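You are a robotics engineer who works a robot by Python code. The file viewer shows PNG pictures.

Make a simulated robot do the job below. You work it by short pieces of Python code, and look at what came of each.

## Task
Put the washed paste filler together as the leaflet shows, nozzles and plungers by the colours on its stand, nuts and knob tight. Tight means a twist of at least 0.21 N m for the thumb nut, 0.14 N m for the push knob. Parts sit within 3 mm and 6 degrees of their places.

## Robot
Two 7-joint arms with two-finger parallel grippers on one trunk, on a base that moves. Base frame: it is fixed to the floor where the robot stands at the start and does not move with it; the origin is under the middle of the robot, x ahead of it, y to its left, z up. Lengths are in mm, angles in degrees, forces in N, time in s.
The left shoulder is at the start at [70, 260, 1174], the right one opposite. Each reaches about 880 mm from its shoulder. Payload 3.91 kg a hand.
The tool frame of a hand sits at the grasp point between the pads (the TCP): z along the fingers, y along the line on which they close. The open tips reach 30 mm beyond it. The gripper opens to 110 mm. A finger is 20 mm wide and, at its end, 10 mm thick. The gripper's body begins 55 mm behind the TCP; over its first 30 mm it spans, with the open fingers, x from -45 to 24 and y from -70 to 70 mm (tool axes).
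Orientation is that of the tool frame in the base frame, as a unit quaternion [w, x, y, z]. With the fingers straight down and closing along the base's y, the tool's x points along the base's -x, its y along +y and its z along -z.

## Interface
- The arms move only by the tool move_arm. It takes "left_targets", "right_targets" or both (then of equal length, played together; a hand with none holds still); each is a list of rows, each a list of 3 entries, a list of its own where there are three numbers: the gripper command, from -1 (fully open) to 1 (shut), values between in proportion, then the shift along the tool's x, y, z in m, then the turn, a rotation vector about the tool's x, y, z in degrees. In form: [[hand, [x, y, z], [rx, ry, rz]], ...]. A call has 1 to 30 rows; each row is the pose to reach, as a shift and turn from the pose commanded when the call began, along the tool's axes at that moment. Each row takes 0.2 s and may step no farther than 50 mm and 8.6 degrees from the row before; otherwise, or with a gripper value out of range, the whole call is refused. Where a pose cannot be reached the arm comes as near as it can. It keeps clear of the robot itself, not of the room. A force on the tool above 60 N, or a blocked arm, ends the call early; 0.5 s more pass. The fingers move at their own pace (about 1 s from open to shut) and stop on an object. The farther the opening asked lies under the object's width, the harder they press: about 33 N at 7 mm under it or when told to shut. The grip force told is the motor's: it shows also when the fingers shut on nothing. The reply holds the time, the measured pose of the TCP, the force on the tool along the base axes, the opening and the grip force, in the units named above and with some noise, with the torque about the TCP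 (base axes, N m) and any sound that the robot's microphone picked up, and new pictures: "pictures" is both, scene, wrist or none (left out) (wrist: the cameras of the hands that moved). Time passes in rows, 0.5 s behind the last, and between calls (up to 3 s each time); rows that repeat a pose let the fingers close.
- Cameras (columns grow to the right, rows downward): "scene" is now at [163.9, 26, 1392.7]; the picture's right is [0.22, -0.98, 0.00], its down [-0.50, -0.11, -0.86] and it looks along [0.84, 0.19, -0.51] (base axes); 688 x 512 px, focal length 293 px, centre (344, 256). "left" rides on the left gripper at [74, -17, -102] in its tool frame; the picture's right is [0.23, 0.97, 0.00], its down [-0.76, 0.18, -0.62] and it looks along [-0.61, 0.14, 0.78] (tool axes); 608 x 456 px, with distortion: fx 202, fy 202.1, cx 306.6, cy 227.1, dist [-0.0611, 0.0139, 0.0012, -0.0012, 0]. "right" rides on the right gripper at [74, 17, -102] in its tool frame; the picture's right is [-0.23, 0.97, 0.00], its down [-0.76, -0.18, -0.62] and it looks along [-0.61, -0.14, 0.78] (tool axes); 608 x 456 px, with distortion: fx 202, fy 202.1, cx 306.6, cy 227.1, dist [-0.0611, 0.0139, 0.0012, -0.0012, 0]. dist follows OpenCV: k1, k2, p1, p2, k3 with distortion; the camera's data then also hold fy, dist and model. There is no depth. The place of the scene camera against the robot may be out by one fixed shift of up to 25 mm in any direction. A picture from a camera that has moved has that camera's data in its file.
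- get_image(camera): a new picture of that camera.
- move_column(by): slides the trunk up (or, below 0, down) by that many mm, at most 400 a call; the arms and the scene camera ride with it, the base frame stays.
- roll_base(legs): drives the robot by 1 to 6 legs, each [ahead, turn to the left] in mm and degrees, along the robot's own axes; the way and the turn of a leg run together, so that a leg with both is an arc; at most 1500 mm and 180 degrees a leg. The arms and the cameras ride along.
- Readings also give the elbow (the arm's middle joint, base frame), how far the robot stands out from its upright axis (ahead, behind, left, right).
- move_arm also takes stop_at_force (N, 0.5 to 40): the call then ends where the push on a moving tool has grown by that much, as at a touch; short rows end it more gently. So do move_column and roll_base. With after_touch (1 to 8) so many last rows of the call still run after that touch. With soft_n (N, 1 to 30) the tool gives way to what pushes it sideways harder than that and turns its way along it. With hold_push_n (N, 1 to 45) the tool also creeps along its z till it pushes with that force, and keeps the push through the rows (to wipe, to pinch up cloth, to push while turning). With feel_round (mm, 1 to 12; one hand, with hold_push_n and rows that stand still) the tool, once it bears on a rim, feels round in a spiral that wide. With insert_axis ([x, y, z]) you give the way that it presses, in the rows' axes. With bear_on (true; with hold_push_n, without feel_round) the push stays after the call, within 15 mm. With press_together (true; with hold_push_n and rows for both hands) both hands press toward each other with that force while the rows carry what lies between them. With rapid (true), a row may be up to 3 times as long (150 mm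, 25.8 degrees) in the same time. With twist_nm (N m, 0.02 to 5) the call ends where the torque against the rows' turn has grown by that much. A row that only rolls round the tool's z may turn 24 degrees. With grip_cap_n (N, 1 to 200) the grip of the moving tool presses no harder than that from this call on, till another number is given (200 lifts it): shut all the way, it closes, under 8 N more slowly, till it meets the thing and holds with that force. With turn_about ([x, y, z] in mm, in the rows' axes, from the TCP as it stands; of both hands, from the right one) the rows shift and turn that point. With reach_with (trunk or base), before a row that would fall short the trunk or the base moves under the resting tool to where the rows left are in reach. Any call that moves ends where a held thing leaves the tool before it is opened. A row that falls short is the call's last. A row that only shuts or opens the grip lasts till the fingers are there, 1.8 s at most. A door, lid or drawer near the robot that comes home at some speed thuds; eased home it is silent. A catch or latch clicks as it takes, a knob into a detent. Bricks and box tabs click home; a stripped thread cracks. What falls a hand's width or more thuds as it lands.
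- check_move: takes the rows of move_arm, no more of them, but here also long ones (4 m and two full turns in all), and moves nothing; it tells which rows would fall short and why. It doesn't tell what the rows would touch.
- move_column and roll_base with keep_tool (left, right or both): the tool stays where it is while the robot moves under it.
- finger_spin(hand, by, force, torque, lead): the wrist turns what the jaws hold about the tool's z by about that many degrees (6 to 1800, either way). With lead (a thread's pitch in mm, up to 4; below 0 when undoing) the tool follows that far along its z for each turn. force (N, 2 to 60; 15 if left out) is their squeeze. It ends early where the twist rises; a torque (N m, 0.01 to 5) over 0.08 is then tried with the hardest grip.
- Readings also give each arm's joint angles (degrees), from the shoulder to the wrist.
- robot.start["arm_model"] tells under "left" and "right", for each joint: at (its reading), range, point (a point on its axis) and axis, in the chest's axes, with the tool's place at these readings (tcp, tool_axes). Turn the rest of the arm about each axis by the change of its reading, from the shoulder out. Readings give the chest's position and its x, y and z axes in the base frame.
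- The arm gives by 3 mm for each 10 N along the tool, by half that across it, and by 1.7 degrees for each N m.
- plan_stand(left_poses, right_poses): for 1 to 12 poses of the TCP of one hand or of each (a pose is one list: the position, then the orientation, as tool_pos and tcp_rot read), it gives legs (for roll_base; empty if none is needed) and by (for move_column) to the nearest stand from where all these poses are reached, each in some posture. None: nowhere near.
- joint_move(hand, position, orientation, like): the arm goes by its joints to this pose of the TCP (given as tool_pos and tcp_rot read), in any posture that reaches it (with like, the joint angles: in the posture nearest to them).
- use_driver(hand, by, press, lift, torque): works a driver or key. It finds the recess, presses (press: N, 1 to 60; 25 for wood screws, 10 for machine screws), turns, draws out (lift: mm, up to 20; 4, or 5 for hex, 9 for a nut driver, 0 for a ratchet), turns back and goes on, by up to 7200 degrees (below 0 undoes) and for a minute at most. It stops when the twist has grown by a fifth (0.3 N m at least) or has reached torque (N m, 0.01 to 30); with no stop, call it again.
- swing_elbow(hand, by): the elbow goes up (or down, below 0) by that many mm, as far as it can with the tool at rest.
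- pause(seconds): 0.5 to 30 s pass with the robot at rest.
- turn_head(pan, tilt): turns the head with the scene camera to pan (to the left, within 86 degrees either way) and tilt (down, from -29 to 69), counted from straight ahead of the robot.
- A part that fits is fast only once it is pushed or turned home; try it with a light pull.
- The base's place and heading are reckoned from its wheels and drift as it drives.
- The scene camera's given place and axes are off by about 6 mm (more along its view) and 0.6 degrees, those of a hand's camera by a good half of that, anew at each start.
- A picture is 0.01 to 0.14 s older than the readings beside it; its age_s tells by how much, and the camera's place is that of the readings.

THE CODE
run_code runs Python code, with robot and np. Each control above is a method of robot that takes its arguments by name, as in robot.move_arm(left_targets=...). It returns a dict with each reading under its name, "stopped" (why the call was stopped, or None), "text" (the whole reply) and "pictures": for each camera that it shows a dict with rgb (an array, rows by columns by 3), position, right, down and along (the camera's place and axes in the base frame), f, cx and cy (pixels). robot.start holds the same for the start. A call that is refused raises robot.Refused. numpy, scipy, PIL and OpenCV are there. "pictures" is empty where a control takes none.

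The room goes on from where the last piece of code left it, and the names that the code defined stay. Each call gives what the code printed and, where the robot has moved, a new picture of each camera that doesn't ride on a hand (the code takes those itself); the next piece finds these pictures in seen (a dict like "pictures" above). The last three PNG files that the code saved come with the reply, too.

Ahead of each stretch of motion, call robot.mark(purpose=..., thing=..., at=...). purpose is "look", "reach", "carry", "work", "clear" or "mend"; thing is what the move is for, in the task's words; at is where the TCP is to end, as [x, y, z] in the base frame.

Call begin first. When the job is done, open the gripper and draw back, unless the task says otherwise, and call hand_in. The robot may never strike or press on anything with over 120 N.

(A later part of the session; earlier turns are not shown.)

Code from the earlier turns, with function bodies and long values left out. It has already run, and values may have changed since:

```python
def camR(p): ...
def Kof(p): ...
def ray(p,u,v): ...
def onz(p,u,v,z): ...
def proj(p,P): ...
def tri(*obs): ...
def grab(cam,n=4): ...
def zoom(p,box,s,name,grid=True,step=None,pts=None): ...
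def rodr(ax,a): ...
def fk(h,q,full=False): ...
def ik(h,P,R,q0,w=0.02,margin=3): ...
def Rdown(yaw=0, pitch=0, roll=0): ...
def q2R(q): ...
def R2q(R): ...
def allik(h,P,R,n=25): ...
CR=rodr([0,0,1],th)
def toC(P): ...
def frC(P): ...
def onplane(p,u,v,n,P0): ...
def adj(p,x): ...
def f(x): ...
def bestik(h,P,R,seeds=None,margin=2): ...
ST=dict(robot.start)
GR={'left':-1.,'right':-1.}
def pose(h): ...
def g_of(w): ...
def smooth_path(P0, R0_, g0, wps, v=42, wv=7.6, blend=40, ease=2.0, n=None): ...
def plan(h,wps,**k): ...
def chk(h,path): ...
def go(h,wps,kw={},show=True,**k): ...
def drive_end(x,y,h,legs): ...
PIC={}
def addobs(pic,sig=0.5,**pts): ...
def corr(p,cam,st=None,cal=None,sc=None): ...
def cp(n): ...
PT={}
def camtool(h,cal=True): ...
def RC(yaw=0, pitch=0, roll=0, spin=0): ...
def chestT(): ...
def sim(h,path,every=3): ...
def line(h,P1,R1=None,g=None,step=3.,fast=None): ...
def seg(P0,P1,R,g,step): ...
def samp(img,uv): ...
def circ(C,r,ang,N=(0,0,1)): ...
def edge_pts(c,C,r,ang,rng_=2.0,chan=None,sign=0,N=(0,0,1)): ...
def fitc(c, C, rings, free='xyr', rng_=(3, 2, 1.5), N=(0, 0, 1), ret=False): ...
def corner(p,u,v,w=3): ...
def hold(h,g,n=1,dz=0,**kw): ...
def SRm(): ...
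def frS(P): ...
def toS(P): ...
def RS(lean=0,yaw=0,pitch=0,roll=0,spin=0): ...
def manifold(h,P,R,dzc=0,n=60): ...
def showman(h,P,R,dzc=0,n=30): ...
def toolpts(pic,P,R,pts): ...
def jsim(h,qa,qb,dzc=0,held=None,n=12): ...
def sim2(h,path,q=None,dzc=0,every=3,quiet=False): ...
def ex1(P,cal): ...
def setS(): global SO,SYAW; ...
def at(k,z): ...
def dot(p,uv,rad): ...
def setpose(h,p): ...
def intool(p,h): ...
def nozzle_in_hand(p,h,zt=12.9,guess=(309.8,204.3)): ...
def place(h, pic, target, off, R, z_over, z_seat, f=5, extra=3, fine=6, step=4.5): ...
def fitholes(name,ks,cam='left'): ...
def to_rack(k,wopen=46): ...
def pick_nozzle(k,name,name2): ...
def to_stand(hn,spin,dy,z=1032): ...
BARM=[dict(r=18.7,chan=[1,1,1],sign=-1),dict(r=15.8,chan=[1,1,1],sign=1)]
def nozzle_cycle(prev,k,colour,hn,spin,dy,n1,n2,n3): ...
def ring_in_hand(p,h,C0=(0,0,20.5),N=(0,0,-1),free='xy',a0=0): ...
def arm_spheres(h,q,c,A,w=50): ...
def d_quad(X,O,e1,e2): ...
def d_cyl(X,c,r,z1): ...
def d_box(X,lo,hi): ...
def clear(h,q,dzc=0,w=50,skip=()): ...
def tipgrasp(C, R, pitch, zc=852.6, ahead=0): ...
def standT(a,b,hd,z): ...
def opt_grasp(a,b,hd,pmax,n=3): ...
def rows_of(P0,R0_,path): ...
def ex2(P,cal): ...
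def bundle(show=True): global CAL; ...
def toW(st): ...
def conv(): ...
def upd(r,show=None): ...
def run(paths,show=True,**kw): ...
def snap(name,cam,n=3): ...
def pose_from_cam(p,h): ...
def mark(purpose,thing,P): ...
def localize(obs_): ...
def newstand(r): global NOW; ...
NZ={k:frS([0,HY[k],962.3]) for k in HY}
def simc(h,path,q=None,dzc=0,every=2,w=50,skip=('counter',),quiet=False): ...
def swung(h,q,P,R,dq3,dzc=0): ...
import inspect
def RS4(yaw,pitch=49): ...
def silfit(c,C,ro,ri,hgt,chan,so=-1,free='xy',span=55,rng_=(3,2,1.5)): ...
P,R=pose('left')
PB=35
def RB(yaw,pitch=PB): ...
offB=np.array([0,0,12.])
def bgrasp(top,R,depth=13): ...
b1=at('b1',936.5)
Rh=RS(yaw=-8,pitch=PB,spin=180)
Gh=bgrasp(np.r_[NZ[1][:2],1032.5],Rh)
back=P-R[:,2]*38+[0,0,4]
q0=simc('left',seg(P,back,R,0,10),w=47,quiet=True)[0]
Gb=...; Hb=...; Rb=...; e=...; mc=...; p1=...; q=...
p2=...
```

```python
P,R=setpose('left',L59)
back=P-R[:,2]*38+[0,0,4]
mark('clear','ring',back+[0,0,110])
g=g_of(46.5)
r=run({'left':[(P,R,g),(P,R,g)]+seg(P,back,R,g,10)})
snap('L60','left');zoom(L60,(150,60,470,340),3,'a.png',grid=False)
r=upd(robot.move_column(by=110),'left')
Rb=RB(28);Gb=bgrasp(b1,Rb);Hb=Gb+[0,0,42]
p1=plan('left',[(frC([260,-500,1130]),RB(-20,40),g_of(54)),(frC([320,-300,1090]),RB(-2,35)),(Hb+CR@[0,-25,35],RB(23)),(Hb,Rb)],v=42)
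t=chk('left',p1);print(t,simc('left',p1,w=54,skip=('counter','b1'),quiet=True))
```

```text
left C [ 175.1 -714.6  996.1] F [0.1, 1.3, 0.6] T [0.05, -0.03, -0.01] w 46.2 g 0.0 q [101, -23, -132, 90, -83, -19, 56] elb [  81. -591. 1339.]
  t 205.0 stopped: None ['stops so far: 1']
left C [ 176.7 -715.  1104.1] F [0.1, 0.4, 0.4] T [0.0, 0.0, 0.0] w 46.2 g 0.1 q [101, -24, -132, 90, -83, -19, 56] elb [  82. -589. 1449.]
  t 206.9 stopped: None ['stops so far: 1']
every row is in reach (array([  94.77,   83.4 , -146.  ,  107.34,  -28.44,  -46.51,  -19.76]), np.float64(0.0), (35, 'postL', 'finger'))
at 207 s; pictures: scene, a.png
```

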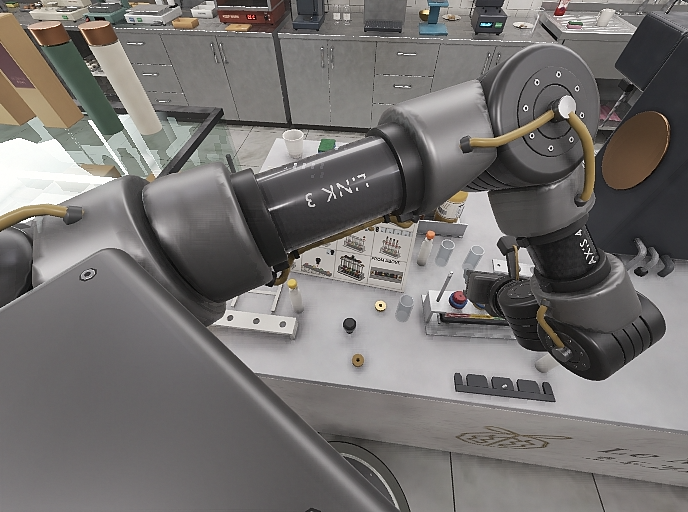

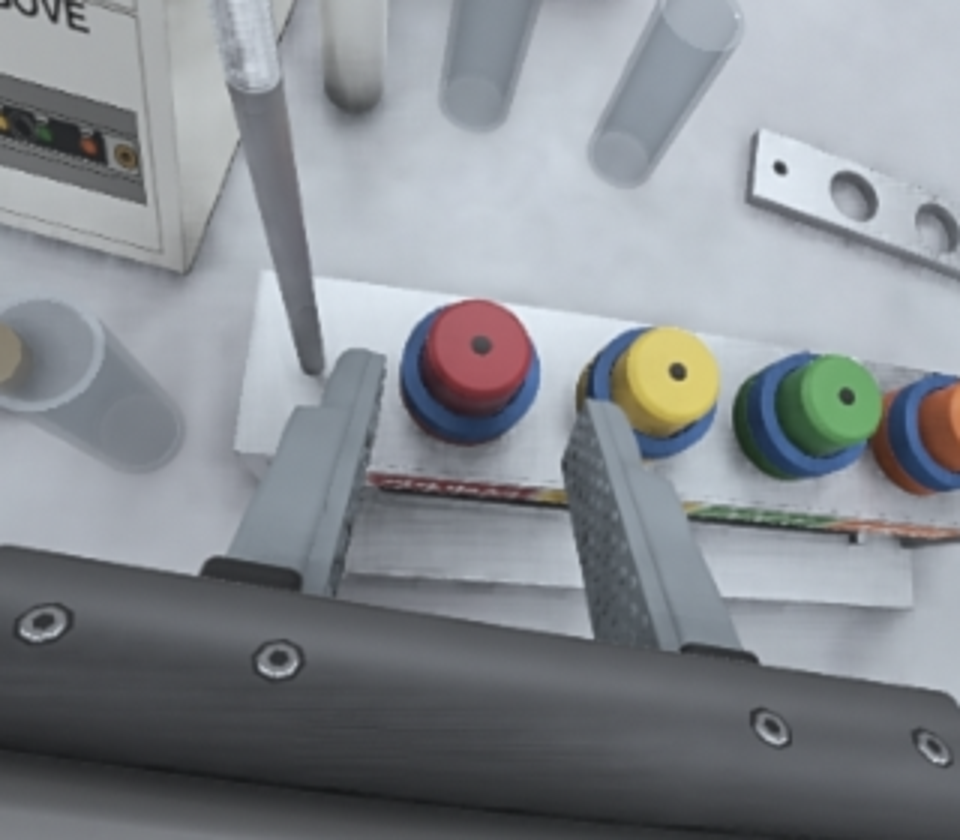

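```python
mark('reach','barrel',Gb)
r=run({'left':p1})
snap('L61','left');c=cp('L61')
i=fitc(c,b1,BARM,free='xyz',rng_=(5,3,2,1.5));print(toC(i['C']),i['r'],i['mad'],i['n'])
zoom(L61,(200,100,420,300),4.5,'a.png',pts=i['out'])
```

```text
left C [310.2 -69.5 974.3] F [0.6, -0.4, 0.1] T [-0.02, 0.0, 0.01] w 53.8 g 0.0 q [77, 86, -125, 107, -31, -47, -22] elb [ 115.   29. 1379.]
  t 211.2 stopped: None ['stops so far: 1']
[319.11 -64.88 934.81] [18.7 15.8] 0.08805929387325463 [38, 90]
at 211 s; pictures: scene, a.png
```

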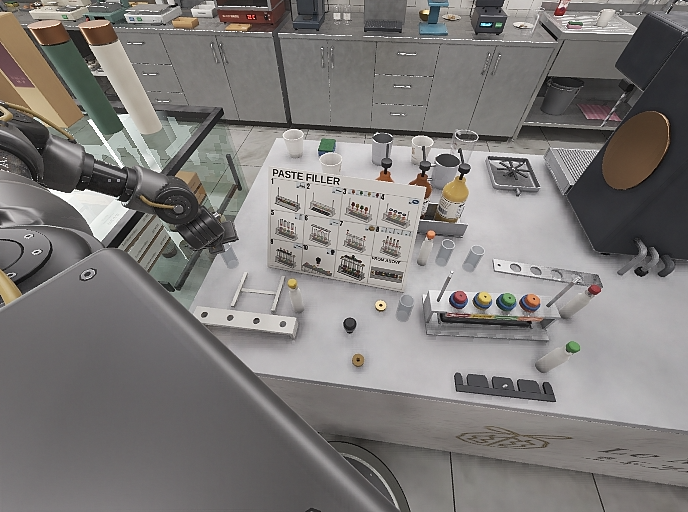

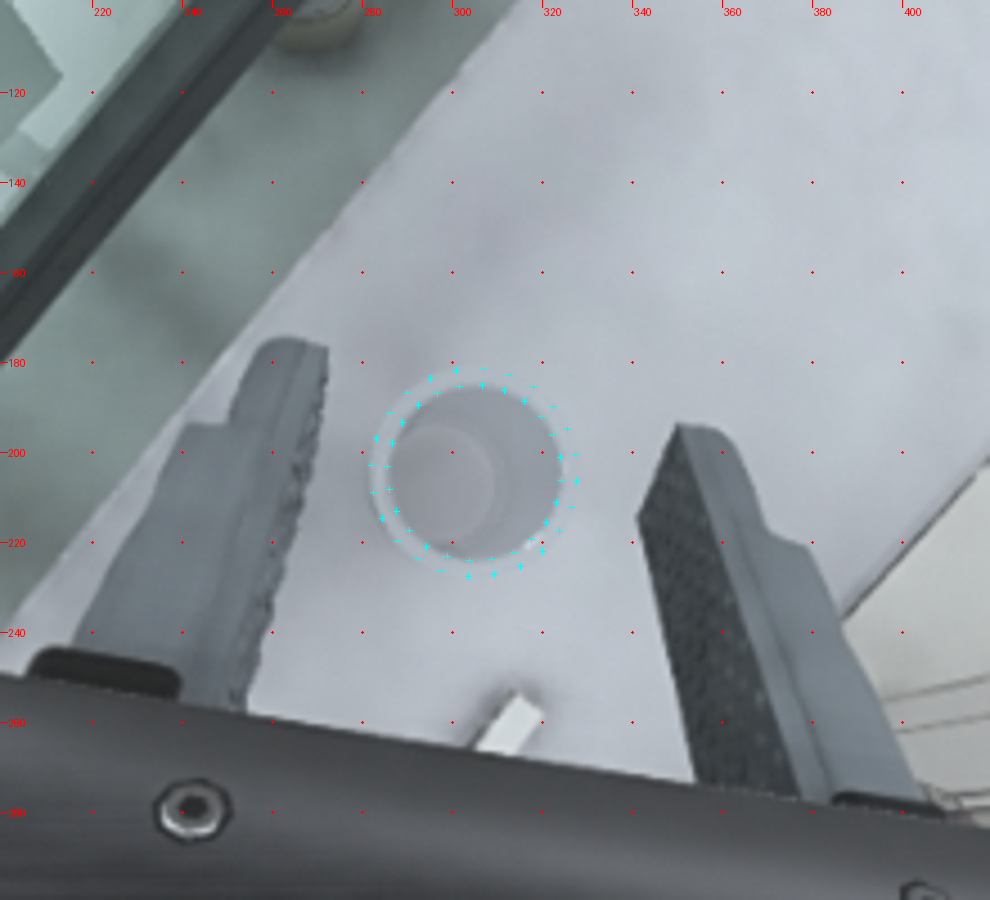

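```python
i=fitc(c,np.r_[i['C'][:2],936.5],BARM,free='xyr');b1=i['C'];print(toC(b1),i['r'])
P,R=setpose('left',L61);Gb=bgrasp(b1,Rb)
mark('reach','barrel',Gb)
r=go('left',[(Gb+[0,0,20],Rb),(Gb,Rb)],v=14,show=False)
r=hold('left',g_of(26),1,grip_cap_n=15) if False else run({'left':[(pose('left')[0],pose('left')[1],g_of(26))]},grip_cap_n=15)
snap('L62','left');c=cp('L62');P,R=pose_from_cam(L62,'left')
i=fitc(c,b1,BARM,free='xyr');print(toC(i['C']),i['r'],i['mad'],i['n'],R.T@(i['C']-P))
zoom(L62,(230,130,390,290),6,'a.png',pts=i['out'])
```

```text
[318.98 -64.84 936.5 ] [18.7  15.57]
left C [315.  -67.8 935. ] F [-0.4, 0.9, -0.2] T [-0.04, 0.02, 0.0] w 37.6 g 12.4 q [68, 81, -124, 101, -22, -45, -24] elb [ 130.   13. 1353.]
  t 213.9 stopped: None ['stops so far: 1']
[319.54 -63.56 936.5 ] [18.78 15.48] 0.19100450033869398 [54, 89] [6.52 0.05 0.91]
at 214 s; pictures: scene, a.png
```

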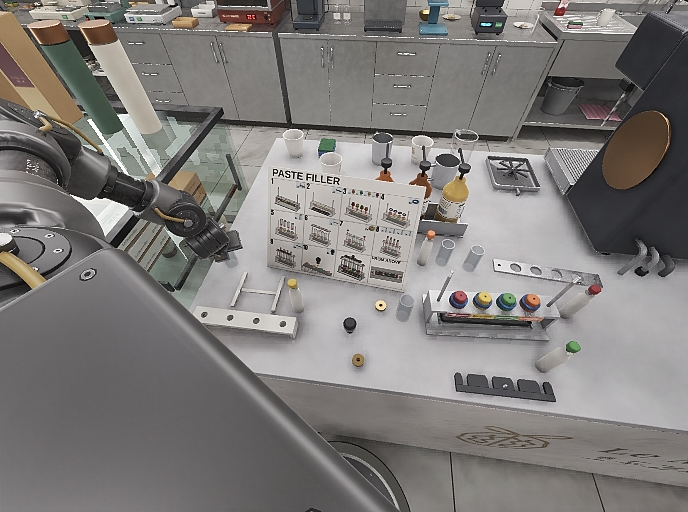

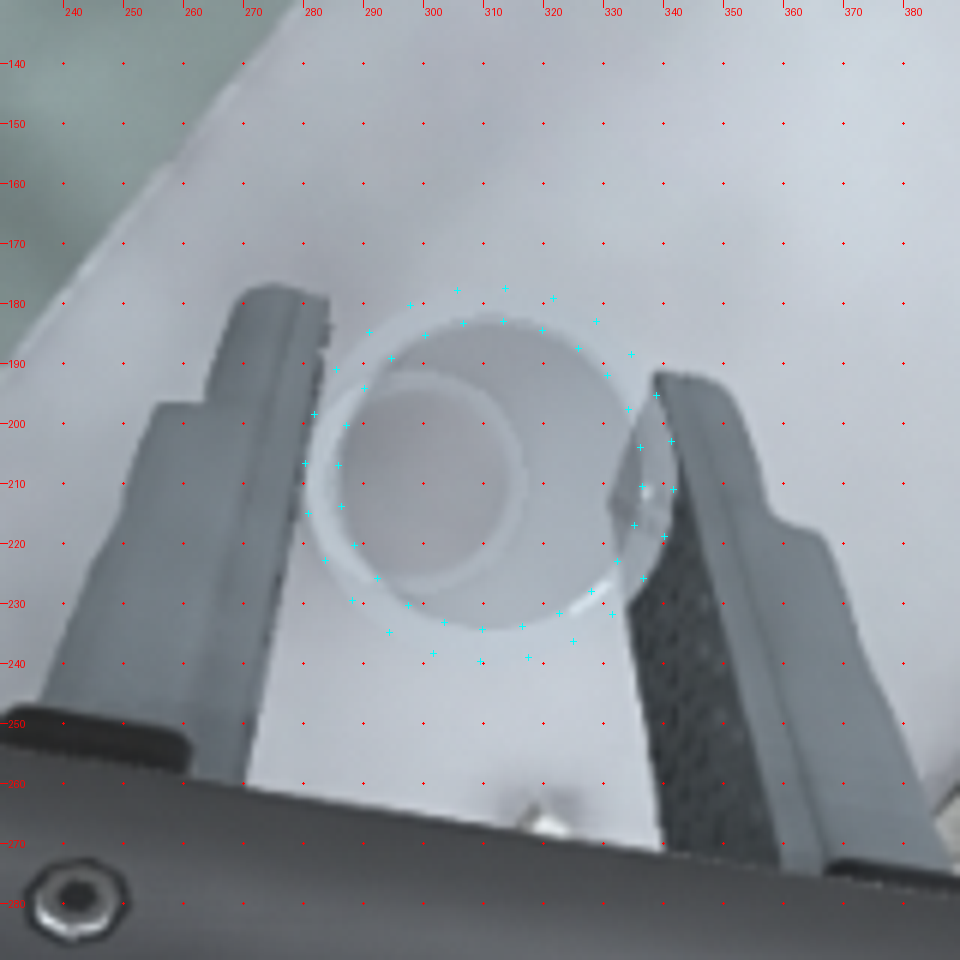

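```python
def barrel_in_hand(name,h,top):
    c=cp(name);p=PIC[name][0];P,R=pose_from_cam(p,h)
    t=fitc(c,top,BARM,free='xy')
    d=np.array(c['position'])-t['C'];a0=np.degrees(np.arctan2(d[1],d[0]))+180
    b=fitc(c,t['C']-[0,0,84.5],[dict(r=15.6,chan=[1,1,1],sign=1,ang=np.arange(-100,101,4.)+a0),dict(r=18.7,chan=[1,1,1],sign=-1,ang=np.arange(-90,91,4.)+a0)],free='xy',rng_=(2.5,2,1.5))
    print('top',toC(t['C']),round(t['mad'],2),'bottom',toC(b['C']),round(b['mad'],2),b['n'])
    return R.T@(t['C']-P),R.T@(b['C']-P),np.vstack([t['out'],b['out']])
tT,tB,o=barrel_in_hand('L62','left',i['C']);print(tT,tB)
zoom(L62,(260,160,360,260),9,'b.png',pts=o)
Rh=RS(yaw=-8,pitch=PB,spin=180);Gh=np.r_[NZ[1][:2]+[-1.5,-1],947.5]-Rh@tB
Hh=Gh+[0,0,28]
mark('carry','barrel',Gh)
P,R=pose('left')
p2=plan('left',[(P+[0,0,55],Rb),(frC([320,-300,1110]),RB(-2,35)),(frC([275,-500,1150]),RB(-20,37)),(Gh+CR@[0,6,125],Rh),(Gh+[0,0,80],Rh),(Hh,Rh)],v=38)
t=chk('left',p2+seg(Hh,Gh,Rh,GR['left'],30));print(len(p2),t,simc('left',p2,w=38,skip=('counter','b1'),quiet=True))
for Pp,Rr,g in p2: print(toC(Pp+Rr@tB).round(0),end=' ')
```

```text
top [319.55 -63.64 936.5 ] 0.38 bottom [319.38 -63.65 852.  ] 0.12 [51, 46]
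[6.5  0.13 0.89] [-41.93   0.    70.14]
25 every row is in reach (array([  91.94,   -7.85, -120.53,   82.33,  -76.59,  -25.04,   30.36]), np.float64(0.0), (8, 'postL', 'finger'))
[320. -65. 863.] [320. -68. 888.] [321. -85. 915.] [ 321. -114.  933.] [ 322. -147.  950.] [ 323. -180.  967.] [ 324. -212.  984.] [ 325. -245. 1000.] [ 325. -278. 1017.] [ 322. -312. 1029.] [ 316. -347. 1038.] [ 309. -382. 1045.] [ 301. -418. 1052.] [ 294. -453. 1059.] [ 286. -488. 1065.] [ 277. -523. 1069.] [ 267. -558. 1070.] [ 256. -593. 1070.] [ 246. -627. 1071.] [ 236. -662. 1072.] [ 227. -692. 1066.] [ 222. -709. 1046.] [ 222. -713. 1012.] [ 222. -714.  985.] [ 222. -714.  976.]
at 214 s; pictures: scene, b.png
```

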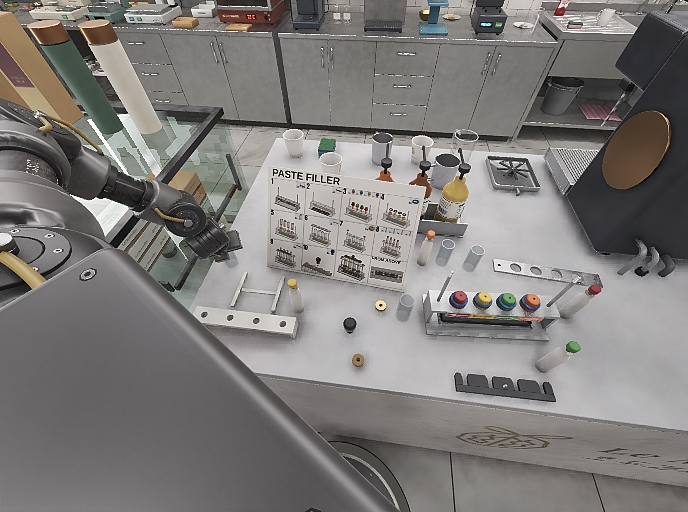

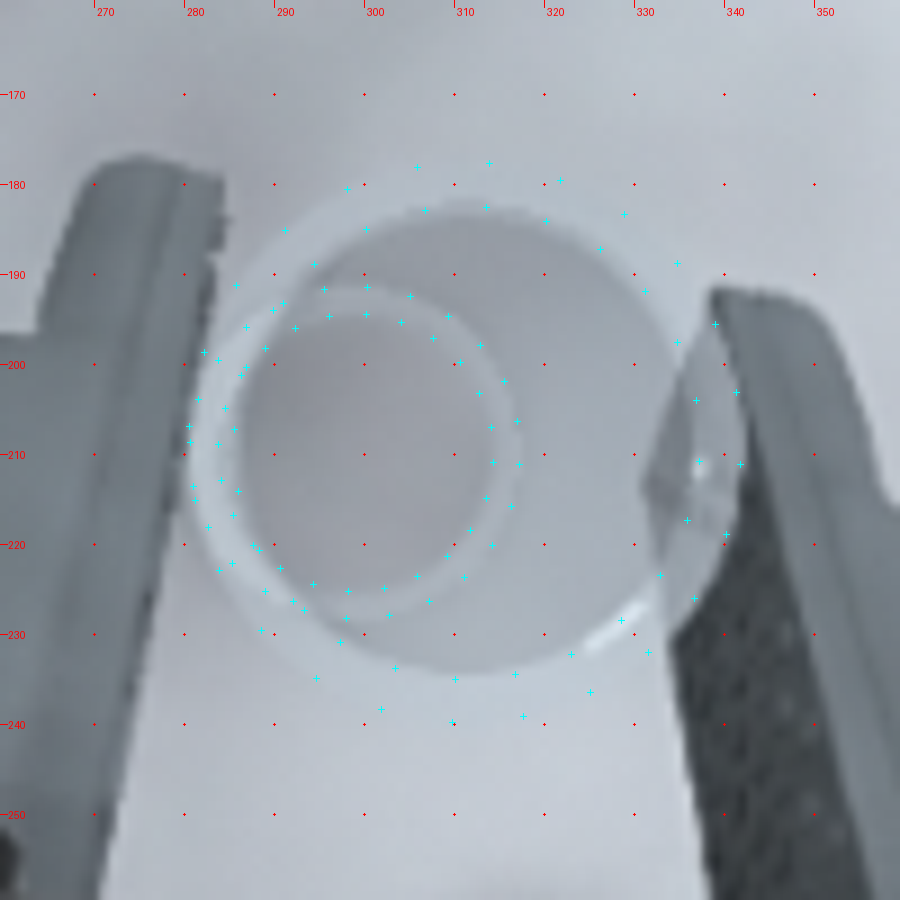

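```python
p2=plan('left',[(P+[0,0,60],Rb),(frC([312,-300,1110]),RB(-2,35)),(frC([290,-520,1150]),RB(-18,36)),(Gh+CR@[48,0,128],Rh),(Gh+[0,0,85],Rh),(Hh,Rh)],v=38)
t=chk('left',p2+seg(Hh,Gh,Rh,GR['left'],30));print(len(p2),t,simc('left',p2,w=38,skip=('counter','b1'),quiet=True))
pts=np.array([Pp+Rr@tB for Pp,Rr,g in p2]);print(np.round([np.hypot(*(x-PT['pLt'])[:2]) for x in pts[-9:]]),pts[-9:,2].round())
if t.startswith('every'):
    r=run({'left':p2})
    snap('L63','left');zoom(L63,(230,130,390,290),6,'a.png')
```

```text
25 every row is in reach (array([  90.  ,   -6.71, -116.96,   81.58,  -79.38,  -27.57,   28.82]), np.float64(0.0), (8, 'postL', 'finger'))
[113.  82.  60.  56.  57.  52.  49.  49.  49.] [1071. 1072. 1073. 1073. 1064. 1043. 1012.  985.  976.]
left C [ 217.4 -715.2 1055.7] F [0.1, 0.0, -0.4] T [0.03, 0.01, 0.0] w 37.6 g 12.9 q [94, -10, -126, 83, -72, -21, 33] elb [ 151. -535. 1417.]
  t 219.4 stopped: None ['stops so far: 1']
at 219 s; pictures: scene, a.png
```

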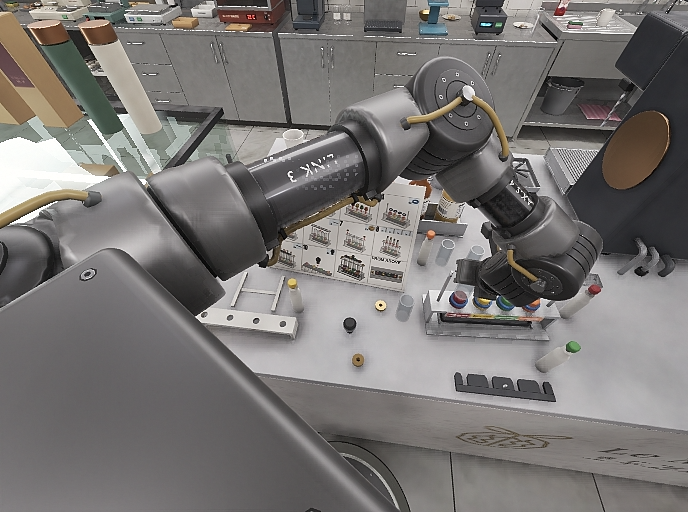

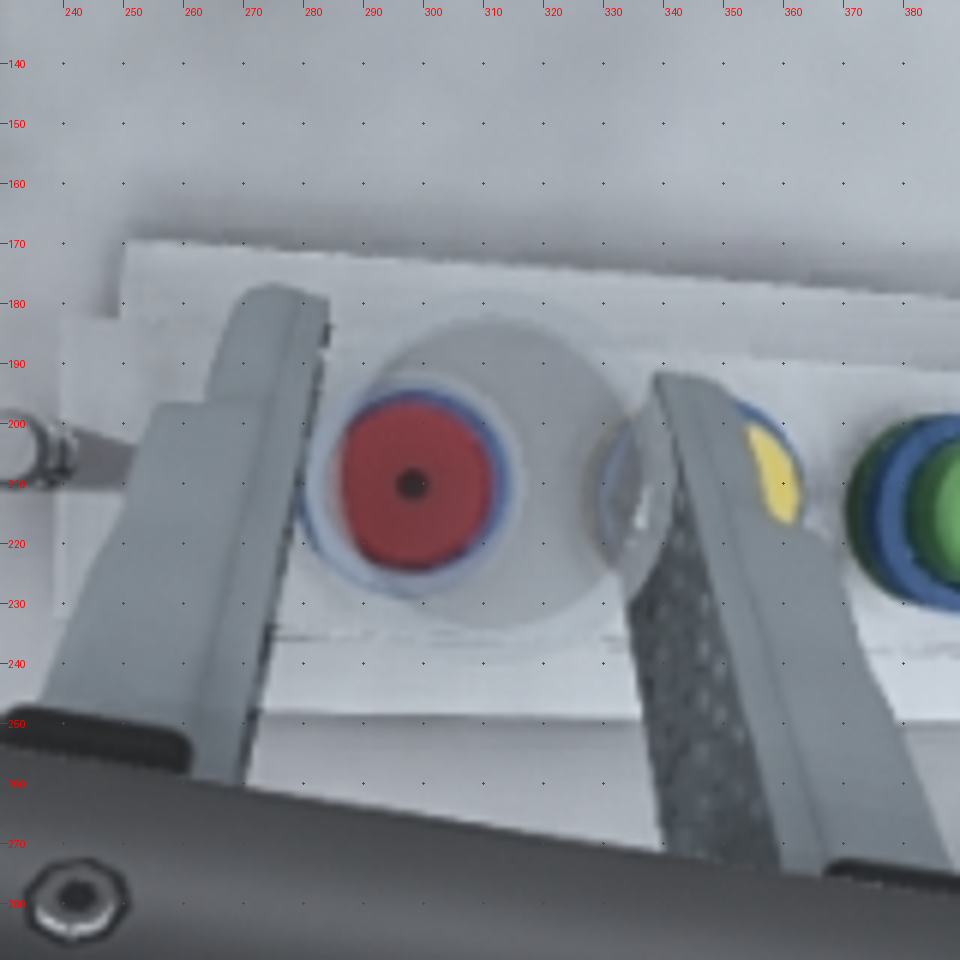

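```python
def barrel_aim(name,h,tB,k,uv0=None):
    c=cp(name);p=PIC[name][0];P,R=pose_from_cam(p,h)
    uv=dot(p,proj(c,NZ[k]) if uv0 is None else uv0,4.2);B=onz(c,*uv,962.3);bot=P+R@tB
    print('dot',uv.round(1),toS(B).round(1),'barrel bottom',toS(bot).round(1),'axis',(R@(tT-tB)/np.linalg.norm(tT-tB)).round(4));return B,bot
def barrel_down(name,h,B,bot,f=4):
    P,R=setpose(h,PIC[name][0]);xy=P[:2]+(B-bot)[:2];zs=P[2]-(bot[2]-947.5);g=GR[h]
    A=np.r_[xy,zs+19];pl=seg(P,A,R,g,4)+seg(A,np.r_[xy,zs+11],R,g,2)+seg(np.r_[xy,zs+11],np.r_[xy,zs+4],R,g,3.5)+seg(np.r_[xy,zs+4],np.r_[xy,zs-4],R,g,1.6)
    r=run({h:pl},stop_at_force=f);print('seat',round(zs,1),'got',toS(r[h+'_tool_pos']).round(1));return r
B,bot=barrel_aim('L63','left',tB,1,(298,210))
if np.linalg.norm((B-bot)[:2])<3:
    r=barrel_down('L63','left',B,bot)
    snap('L64','left');zoom(L64,(230,130,390,290),6,'a.png')
```

```text
dot [298.2 210.3] [ -1.1  87.1 962.3] barrel bottom [ -0.8  87.  973.5] axis [-0. -0.  1.]
left C [ 216.6 -714.7 1030.1] F [-0.6, 1.0, 0.1] T [0.0, 0.01, 0.0] w 37.6 g 12.6 q [92, -11, -128, 80, -70, -23, 31] elb [ 146. -540. 1394.]
  t 222.2 stopped: stopped in row 12 (left hand): the force on the tool changed by as much as was asked; the commanded pose now lies on the row's line, as far along as t ['stops so far: 1']
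seat 1029.0 got [  -7.    85.6 1030.1]
at 222 s; pictures: scene, a.png
```

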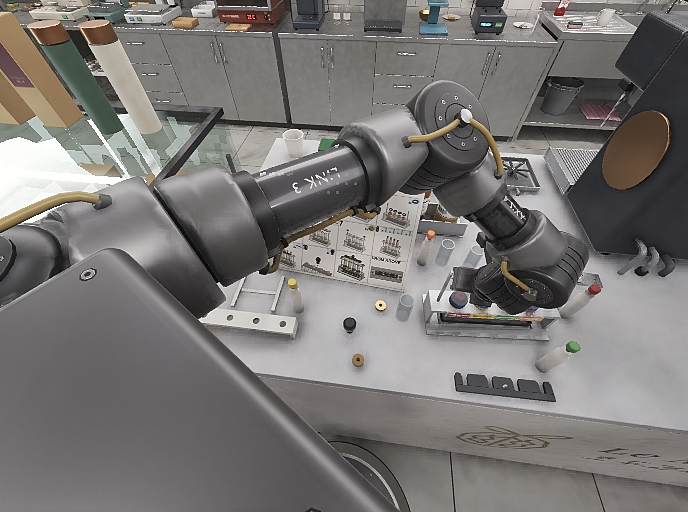

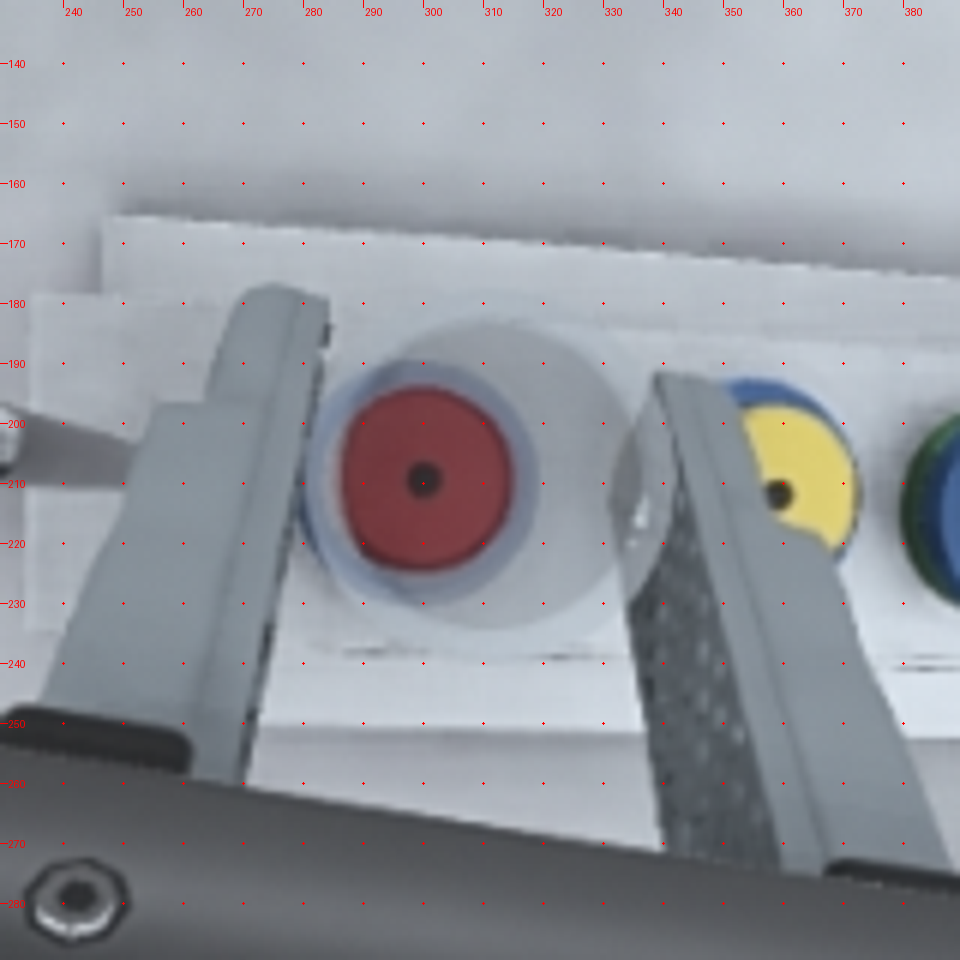

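```python
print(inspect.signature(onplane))
ct=intool(L64,'left')
def onx(ct,u,v,x):
    o,d=ray(ct,u,v);return o+d*(x-o[0])/d[0]
for uv in [(284.3,179.5),(274,176.8),(267.5,181),(263.3,196.3),(255.3,197),(250,213),(243,233),(236,256.5),(270,260),(338.5,191.6),(349,193.7),(354,203),(358,216),(366.3,218.5),(372,233),(380,252),(359,272)]:
    print(uv,onx(ct,*uv,9.5).round(1))
```

```text
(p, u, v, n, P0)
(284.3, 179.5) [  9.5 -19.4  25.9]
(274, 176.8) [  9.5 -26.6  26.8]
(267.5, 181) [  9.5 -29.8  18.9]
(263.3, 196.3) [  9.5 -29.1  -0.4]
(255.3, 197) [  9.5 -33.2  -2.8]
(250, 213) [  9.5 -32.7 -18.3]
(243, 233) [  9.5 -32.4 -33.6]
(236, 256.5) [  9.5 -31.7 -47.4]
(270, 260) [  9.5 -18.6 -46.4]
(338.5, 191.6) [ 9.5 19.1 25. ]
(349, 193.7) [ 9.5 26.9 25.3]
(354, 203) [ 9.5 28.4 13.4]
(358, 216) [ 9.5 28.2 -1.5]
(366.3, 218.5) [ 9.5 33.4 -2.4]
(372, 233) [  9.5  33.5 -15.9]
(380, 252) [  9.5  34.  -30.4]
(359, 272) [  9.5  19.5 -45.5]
at 222 s; pictures: none, as the robot has not moved
```

```python
P,R=pose('left');b2=at('b2',936.5)
for yb in (-25,-12,0):
    Rb=RB(yb);Gb=bgrasp(b2,Rb);Hb=Gb+[0,0,42]
    p1=smooth_path(P,R,0,[(P+[0,0,45],R),(P+CR@[-5,25,72],R),(Hb+CR@[0,0,110],Rb),(Hb,Rb)],v=30)
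    q,e,mc=simc('left',p1[3:]+seg(Hb,Gb,Rb,0,15),w=48,skip=('counter','b1','b2'),quiet=True);print(yb,len(p1),e,mc,q.round(),clear('left',q,0,48,('counter','b1','b2'))[:2])
for yh in (-8,-16):
    Rh2=RS(yaw=yh,pitch=PB,spin=180);Gh=np.r_[NZ[2][:2],947.5]-Rh2@tB
    p2=smooth_path(Gb,Rb,0,[(Gb+[0,0,100],Rb),(Gb+CR@[45,-15,205],Rb),(Gh+CR@[40,60,125],Rh2),(Gh+[0,0,100],Rh2),(Gh,Rh2)],v=38)
    print(yh,simc('left',p2,q=q,w=38,skip=('counter','b1','b2'),quiet=True))
```

```text
-25 12 0.0 (15, 'postL', 'finger') [  83.    9. -137.  103.  -49.  -52.    9.] [(39, 'postL', 'finger'), (70, 'leaf', 'finger')]
-12 12 0.0 (13, 'postL', 'finger') [  82.    2. -137.   99.  -62.  -45.   32.] [(35, 'postL', 'finger'), (75, 'leaf', 'finger')]
0 12 0.0 (12, 'postL', 'finger') [  82.   -2. -136.   94.  -69.  -38.   46.] [(33, 'postL', 'finger'), (81, 'leaf', 'finger')]
-8 (array([  89.8 ,  -18.48, -130.36,   63.28,  -66.58,  -15.5 ,   23.5 ]), np.float64(0.0), (33, 'postL', 'finger'))
-16 (array([  90.82,  -15.02, -129.43,   69.53,  -62.7 ,  -19.83,   17.68]), np.float64(0.0), (33, 'postL', 'finger'))
at 222 s; pictures: none, as the robot has not moved
```

```python
P,R=setpose('left',L64);Rb=RB(-10);Gb=bgrasp(b2,Rb);Hb=Gb+[0,0,42]
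mark('clear','barrel',P+[0,0,60])
g=g_of(44)
r=run({'left':[(P,R,g),(P,R,g)]+seg(P,P+[0,0,42],R,g,14)},show=False)
mark('reach','barrel',Gb)
P1=pose('left')[0]
r=go('left',[(P1+CR@[0,5,32],R),(P1+CR@[-5,70,42],Rb,g_of(52)),(Hb+CR@[0,0,85],Rb),(Hb,Rb)],v=32)
snap('L65','left');c=cp('L65')
i=fitc(c,b2,BARM,free='xyr',rng_=(5,3,2,1.5));print(toC(i['C']),i['r'],i['mad'],i['n'])
zoom(L65,(200,100,460,300),4,'a.png',pts=i['out'])
```

```text
left C [ 202.8 -584.4  974.5] F [-0.3, 0.4, -0.2] T [-0.01, 0.0, 0.01] w 52.4 g 0.0 q [87, 2, -134, 104, -69, -42, 40] elb [ 200. -470. 1360.]
  t 226.6 stopped: None ['stops so far: 1']
[ 206.43 -588.66  936.5 ] [18.87 15.65] 0.14204824836030436 [90, 90]
at 227 s; pictures: scene, a.png
```

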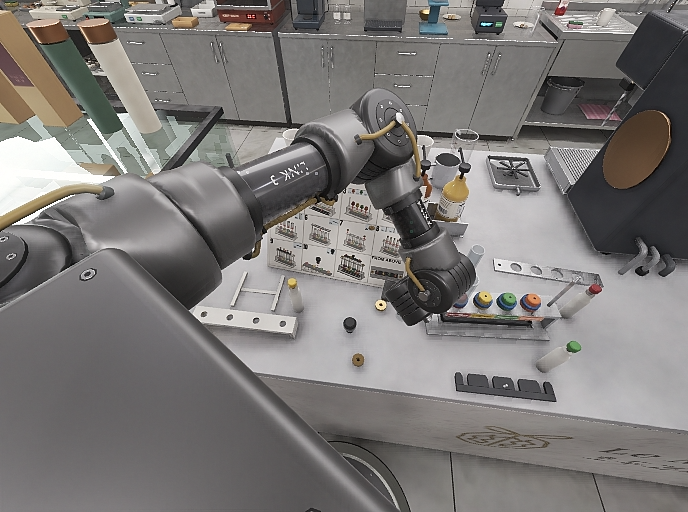

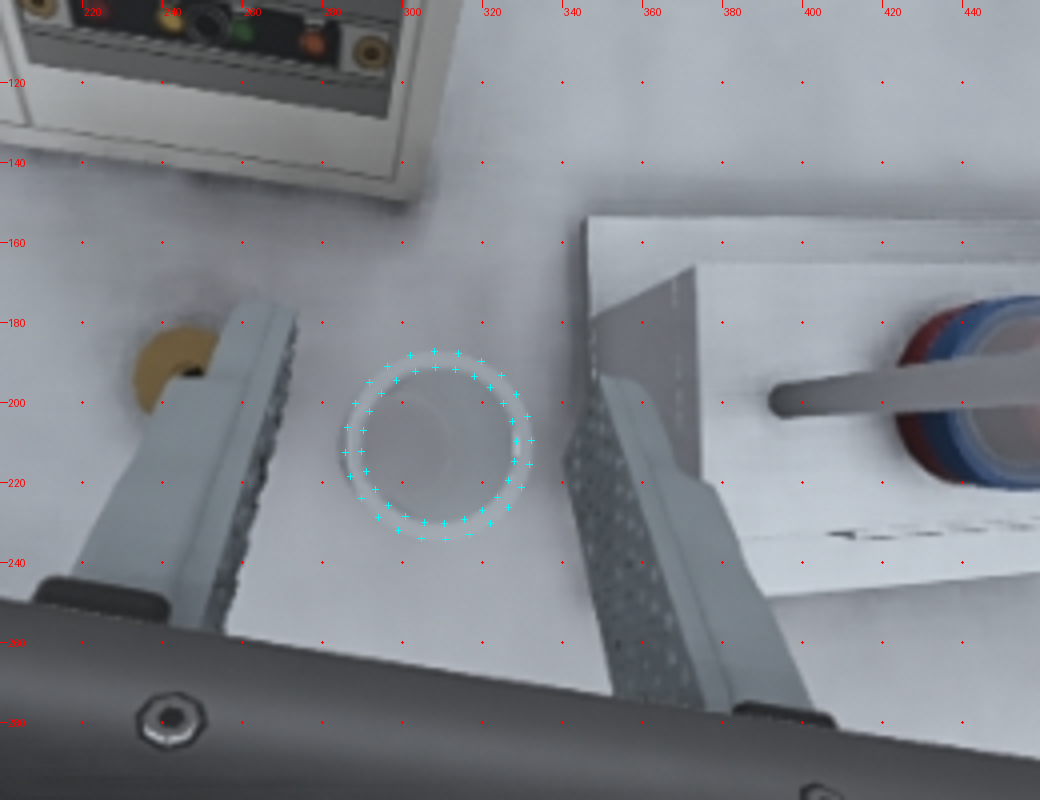

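```python
def barrel_grip(h,name,top,Rb):
    P,R=setpose(h,PIC[name][0]);Gb=bgrasp(top,Rb);mark('reach','barrel',Gb)
    go(h,[(Gb+[0,0,20],Rb),(Gb,Rb)],v=14,show=False)
    return run({h:[(pose(h)[0],pose(h)[1],g_of(26))]},grip_cap_n=15)
b2=i['C'];r=barrel_grip('left','L65',b2,Rb)
snap('L66','left');tT,tB,o=barrel_in_hand('L66','left',b2);print(tT,tB);zoom(L66,(260,160,360,260),9,'b.png',pts=o)
Rh=RS(yaw=-12,pitch=PB,spin=180);Gh=np.r_[NZ[2][:2]+[-1.,0],947.5]-Rh@tB;Hh=Gh+[0,0,28]
P,R=pose('left')
p2=plan('left',[(P+[0,0,60],Rb),(P+CR@[45,-12,170],Rb),(frC([283,-660,1135]),Rb),(Gh+CR@[52,18,100],Rh),(Gh+CR@[4,0,70],Rh),(Hh,Rh)],v=34)
t=chk('left',p2+seg(Hh,Gh,Rh,GR['left'],30));print(len(p2),t,simc('left',p2,w=38,skip=('counter','b1','b2'),quiet=True))
pts=np.array([Pp+Rr@tB for Pp,Rr,g in p2]);print(np.c_[[toC(x) for x in pts],[np.hypot(*(x-PT['pLt'])[:2]) for x in pts],[np.hypot(*(x-NZ[1])[:2]) for x in pts]].round())
```

```text
left C [ 200.3 -588.3  934.1] F [0.3, 0.8, 1.3] T [0.01, -0.03, 0.02] w 36.3 g 12.8 q [79, 5, -129, 97, -69, -48, 30] elb [ 199. -448. 1306.]
  t 229.5 stopped: None ['stops so far: 1']
top [ 207.34 -589.91  936.5 ] 0.29 bottom [ 207.14 -589.09  852.  ] 0.14 [51, 12]
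[7.61 0.14 1.07] [-41.03  -0.73  70.17]
16 every row is in reach (array([  89.87,  -13.47, -119.14,   67.63,  -72.51,  -23.09,   16.99]), np.float64(0.0), (30, 'postL', 'finger'))
[[ 207. -589.  861.   78.  126.]
 [ 207. -589.  885.   78.  126.]
 [ 212. -590.  917.   76.  124.]
 [ 221. -592.  947.   73.  121.]
 [ 233. -596.  977.   71.  118.]
 [ 246. -602. 1004.   68.  114.]
 [ 259. -615. 1026.   63.  104.]
 [ 274. -637. 1041.   61.   92.]
 [ 283. -664. 1049.   63.   77.]
 [ 285. -694. 1051.   71.   65.]
 [ 280. -724. 1049.   84.   58.]
 [ 268. -748. 1041.   95.   57.]
 [ 250. -763. 1027.  102.   56.]
 [ 233. -769. 1005.  105.   57.]
 [ 227. -771.  984.  106.   58.]
 [ 226. -771.  976.  106.   58.]]
at 230 s; pictures: scene, b.png
```

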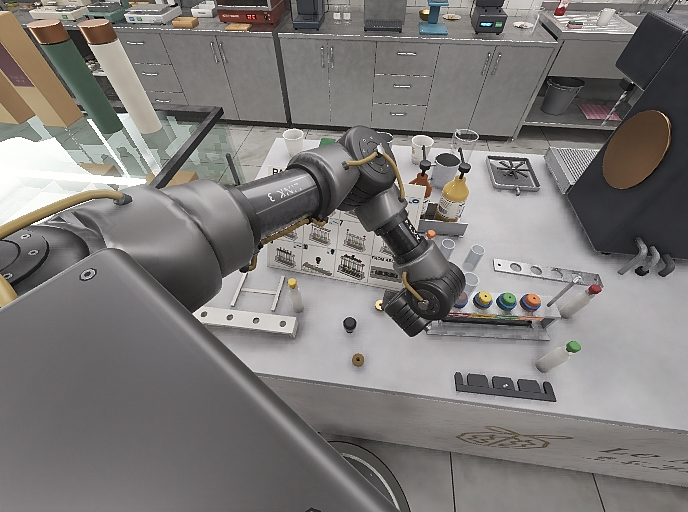

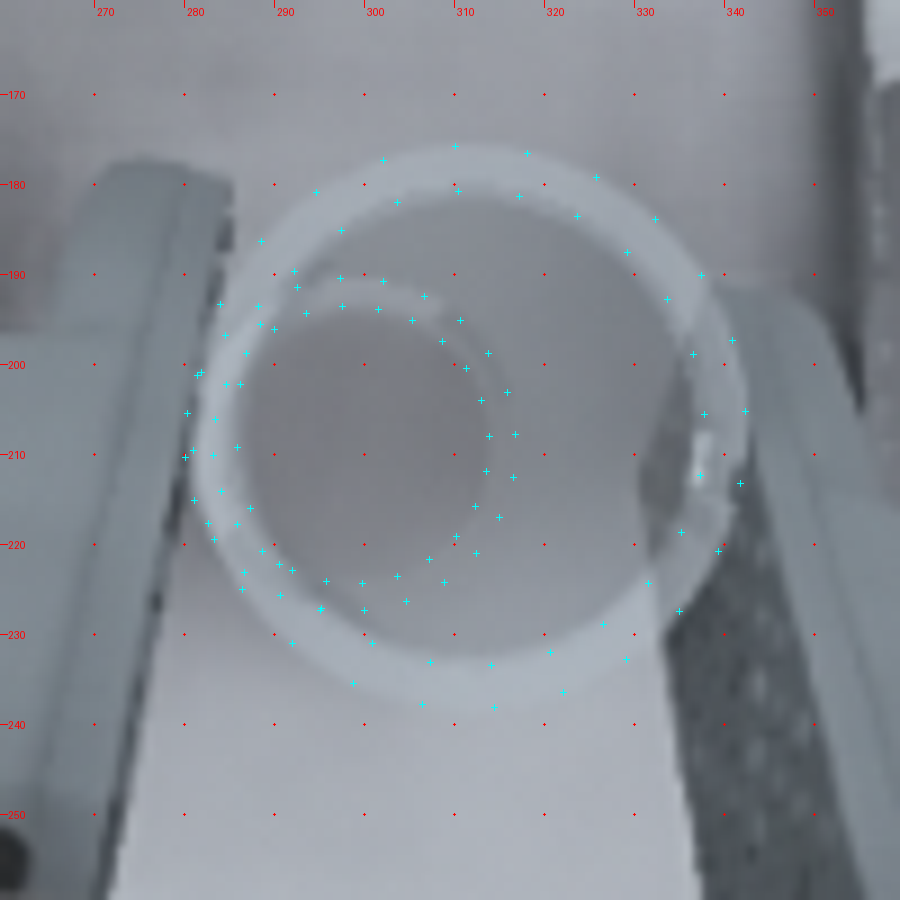

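```python
mark('carry','barrel',Gh)
r=run({'left':p2})
snap('L67','left');c=cp('L67');P,R=pose_from_cam(L67,'left')
B,bot=barrel_aim('L67','left',tB,2)
o=np.vstack([proj(c,circ(bot,r_,np.radians(np.arange(0,360,15.)),(0,0,1))) for r_ in (15.6,18.7)])
zoom(L67,(250,160,350,260),9,'a.png',pts=o)
```

```text
left C [ 219.9 -770.5 1056.3] F [-0.4, -0.6, -1.1] T [0.02, 0.04, -0.02] w 36.3 g 12.6 q [92, -15, -124, 69, -70, -20, 20] elb [ 126. -560. 1396.]
  t 233.2 stopped: None ['stops so far: 1']
dot [299.  210.4] [ -1.6  27.6 962.3] barrel bottom [ -0.4  28.9 973. ] axis [-0.01 -0.01  1.  ]
at 233 s; pictures: scene, a.png
```

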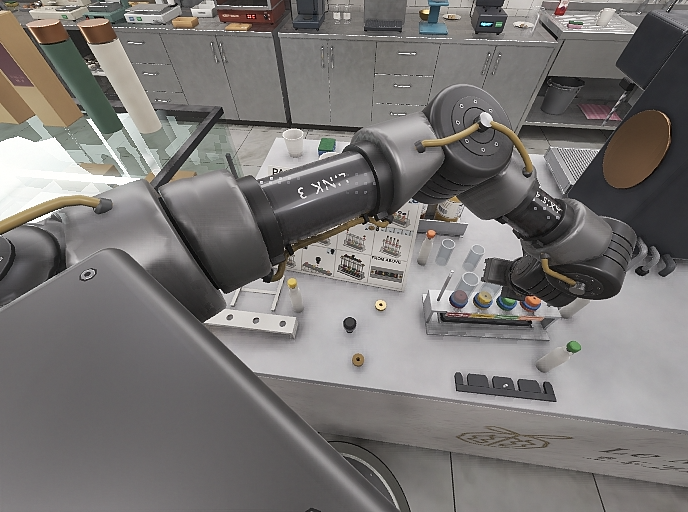

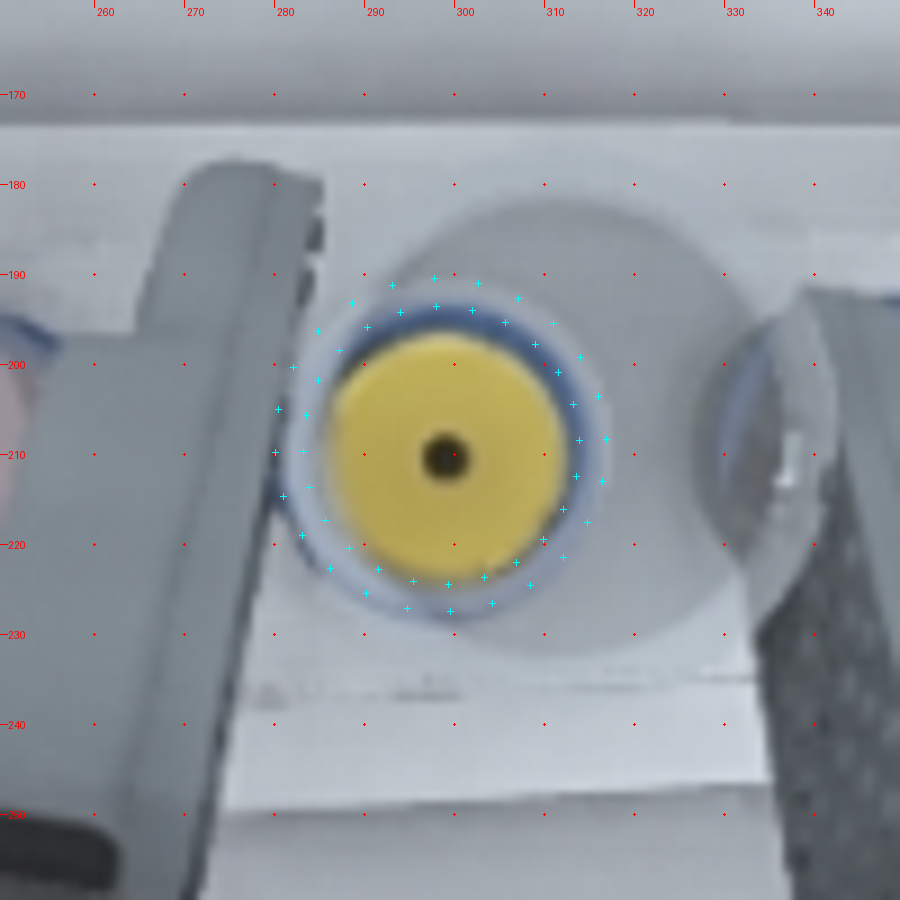

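```python
tB[1]=0;B,bot=barrel_aim('L67','left',tB,2)
r=barrel_down('L67','left',B,bot)
snap('L68','left');zoom(L68,(200,130,420,290),4.5,'a.png')
```

```text
dot [299.  210.4] [ -1.6  27.6 962.3] barrel bottom [ -0.5  28.2 973. ] axis [-0.01 -0.    1.  ]
left C [ 219.1 -771.9 1030.2] F [-0.3, -1.1, -0.2] T [0.03, -0.02, -0.01] w 36.3 g 12.4 q [87, -15, -123, 65, -69, -24, 17] elb [ 126. -556. 1372.]
  t 236.5 stopped: stopped in row 13 (left hand): the force on the tool changed by as much as was asked; the commanded pose now lies on the row's line, as far along as t ['stops so far: 1']
seat 1028.4 got [  -8.    28.5 1030.2]
at 236 s; pictures: scene, a.png
```

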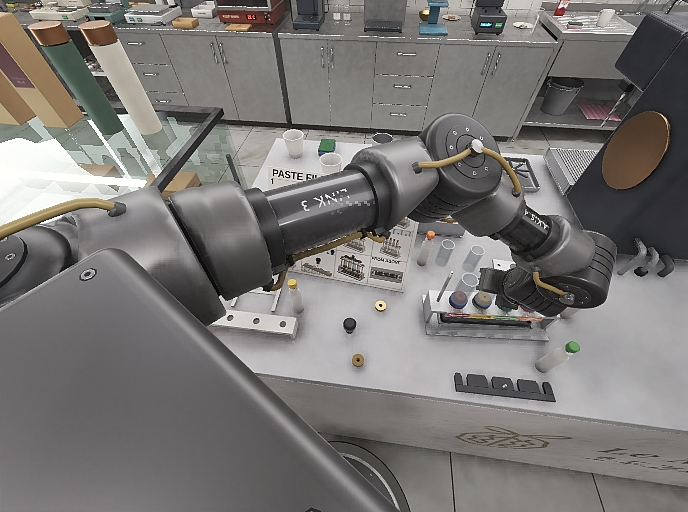

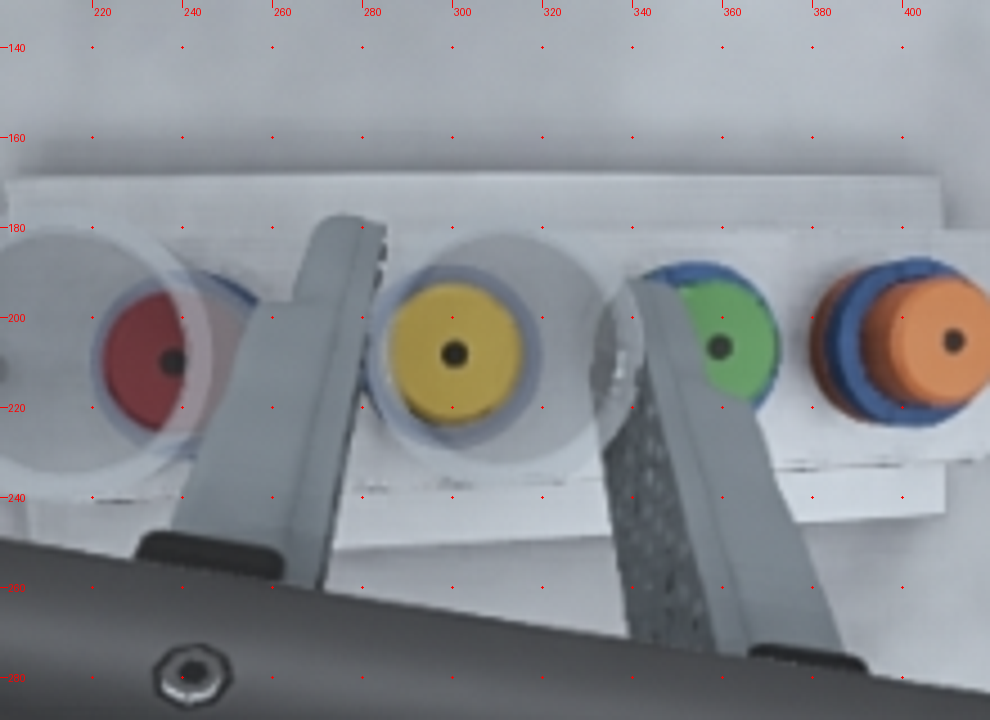

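```python
import time
c0,A0=chestT();print(np.degrees(np.arctan2((CR.T@A0)[1,0],(CR.T@A0)[0,0])),(CR.T@A0).round(3))
hd0=np.degrees(np.arctan2((CR.T@A0)[1,0],(CR.T@A0)[0,0]))
print(robot.start['arm_model']['right']['range'])
SEED={'left':[[95,10,-125,90,-65,-25,30],[100,60,-130,110,-50,-40,-10]],'right':[[139,44,-120,128,-75,31,18],[95,10,-125,90,-65,25,-30]]}
def stT(a,b,hd,z): return frC([a,b,z]),rodr([0,0,1],np.radians(hd-hd0))@A0
def best(h,T,P,Rs,margin=6):
    c,A=T;out=[]
    for n,R in enumerate(Rs):
        for s in SEED[h]:
            q,e=ik(h,A.T@(P-c),A.T@R,np.array(s,float),w=0.005,margin=margin);out.append((round(float(e),1),n,q.round().astype(int).tolist()))
            if e<.5: return out[-1]
    return min(out)
V=lambda sp:RC(spin=sp)
print(ST['right_joint angles'],toC(ST['right_tool_pos']),(CR.T@pose('right')[1]).round(2))
t0=time.time();print(best('right',stT(-310,-710,18,1405),at('b3',933),[RB(20)]),time.time()-t0)
```

```text
-30.59284314065514 [[ 0.86  0.51  0.  ]
 [-0.51  0.86 -0.  ]
 [-0.    0.    1.  ]]
[[-66.0, 170.0], [-23.0, 147.0], [-147.0, 147.0], [2.0, 144.0], [-84.0, 84.0], [-115.0, 115.0], [-172.0, 172.0]]
[138.5, 44.6, -120.1, 128.1, -74.7, 29.7, 18.2] [-115.88 -932.82 1313.5 ] [[ 0.5  -0.87 -0.  ]
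 [-0.87 -0.5  -0.  ]
 [-0.    0.   -1.  ]]
(0.0, 0, [83, 15, -141, 70, -20, -21, -31]) 0.05045151710510254
at 236 s; pictures: none, as the robot has not moved
```

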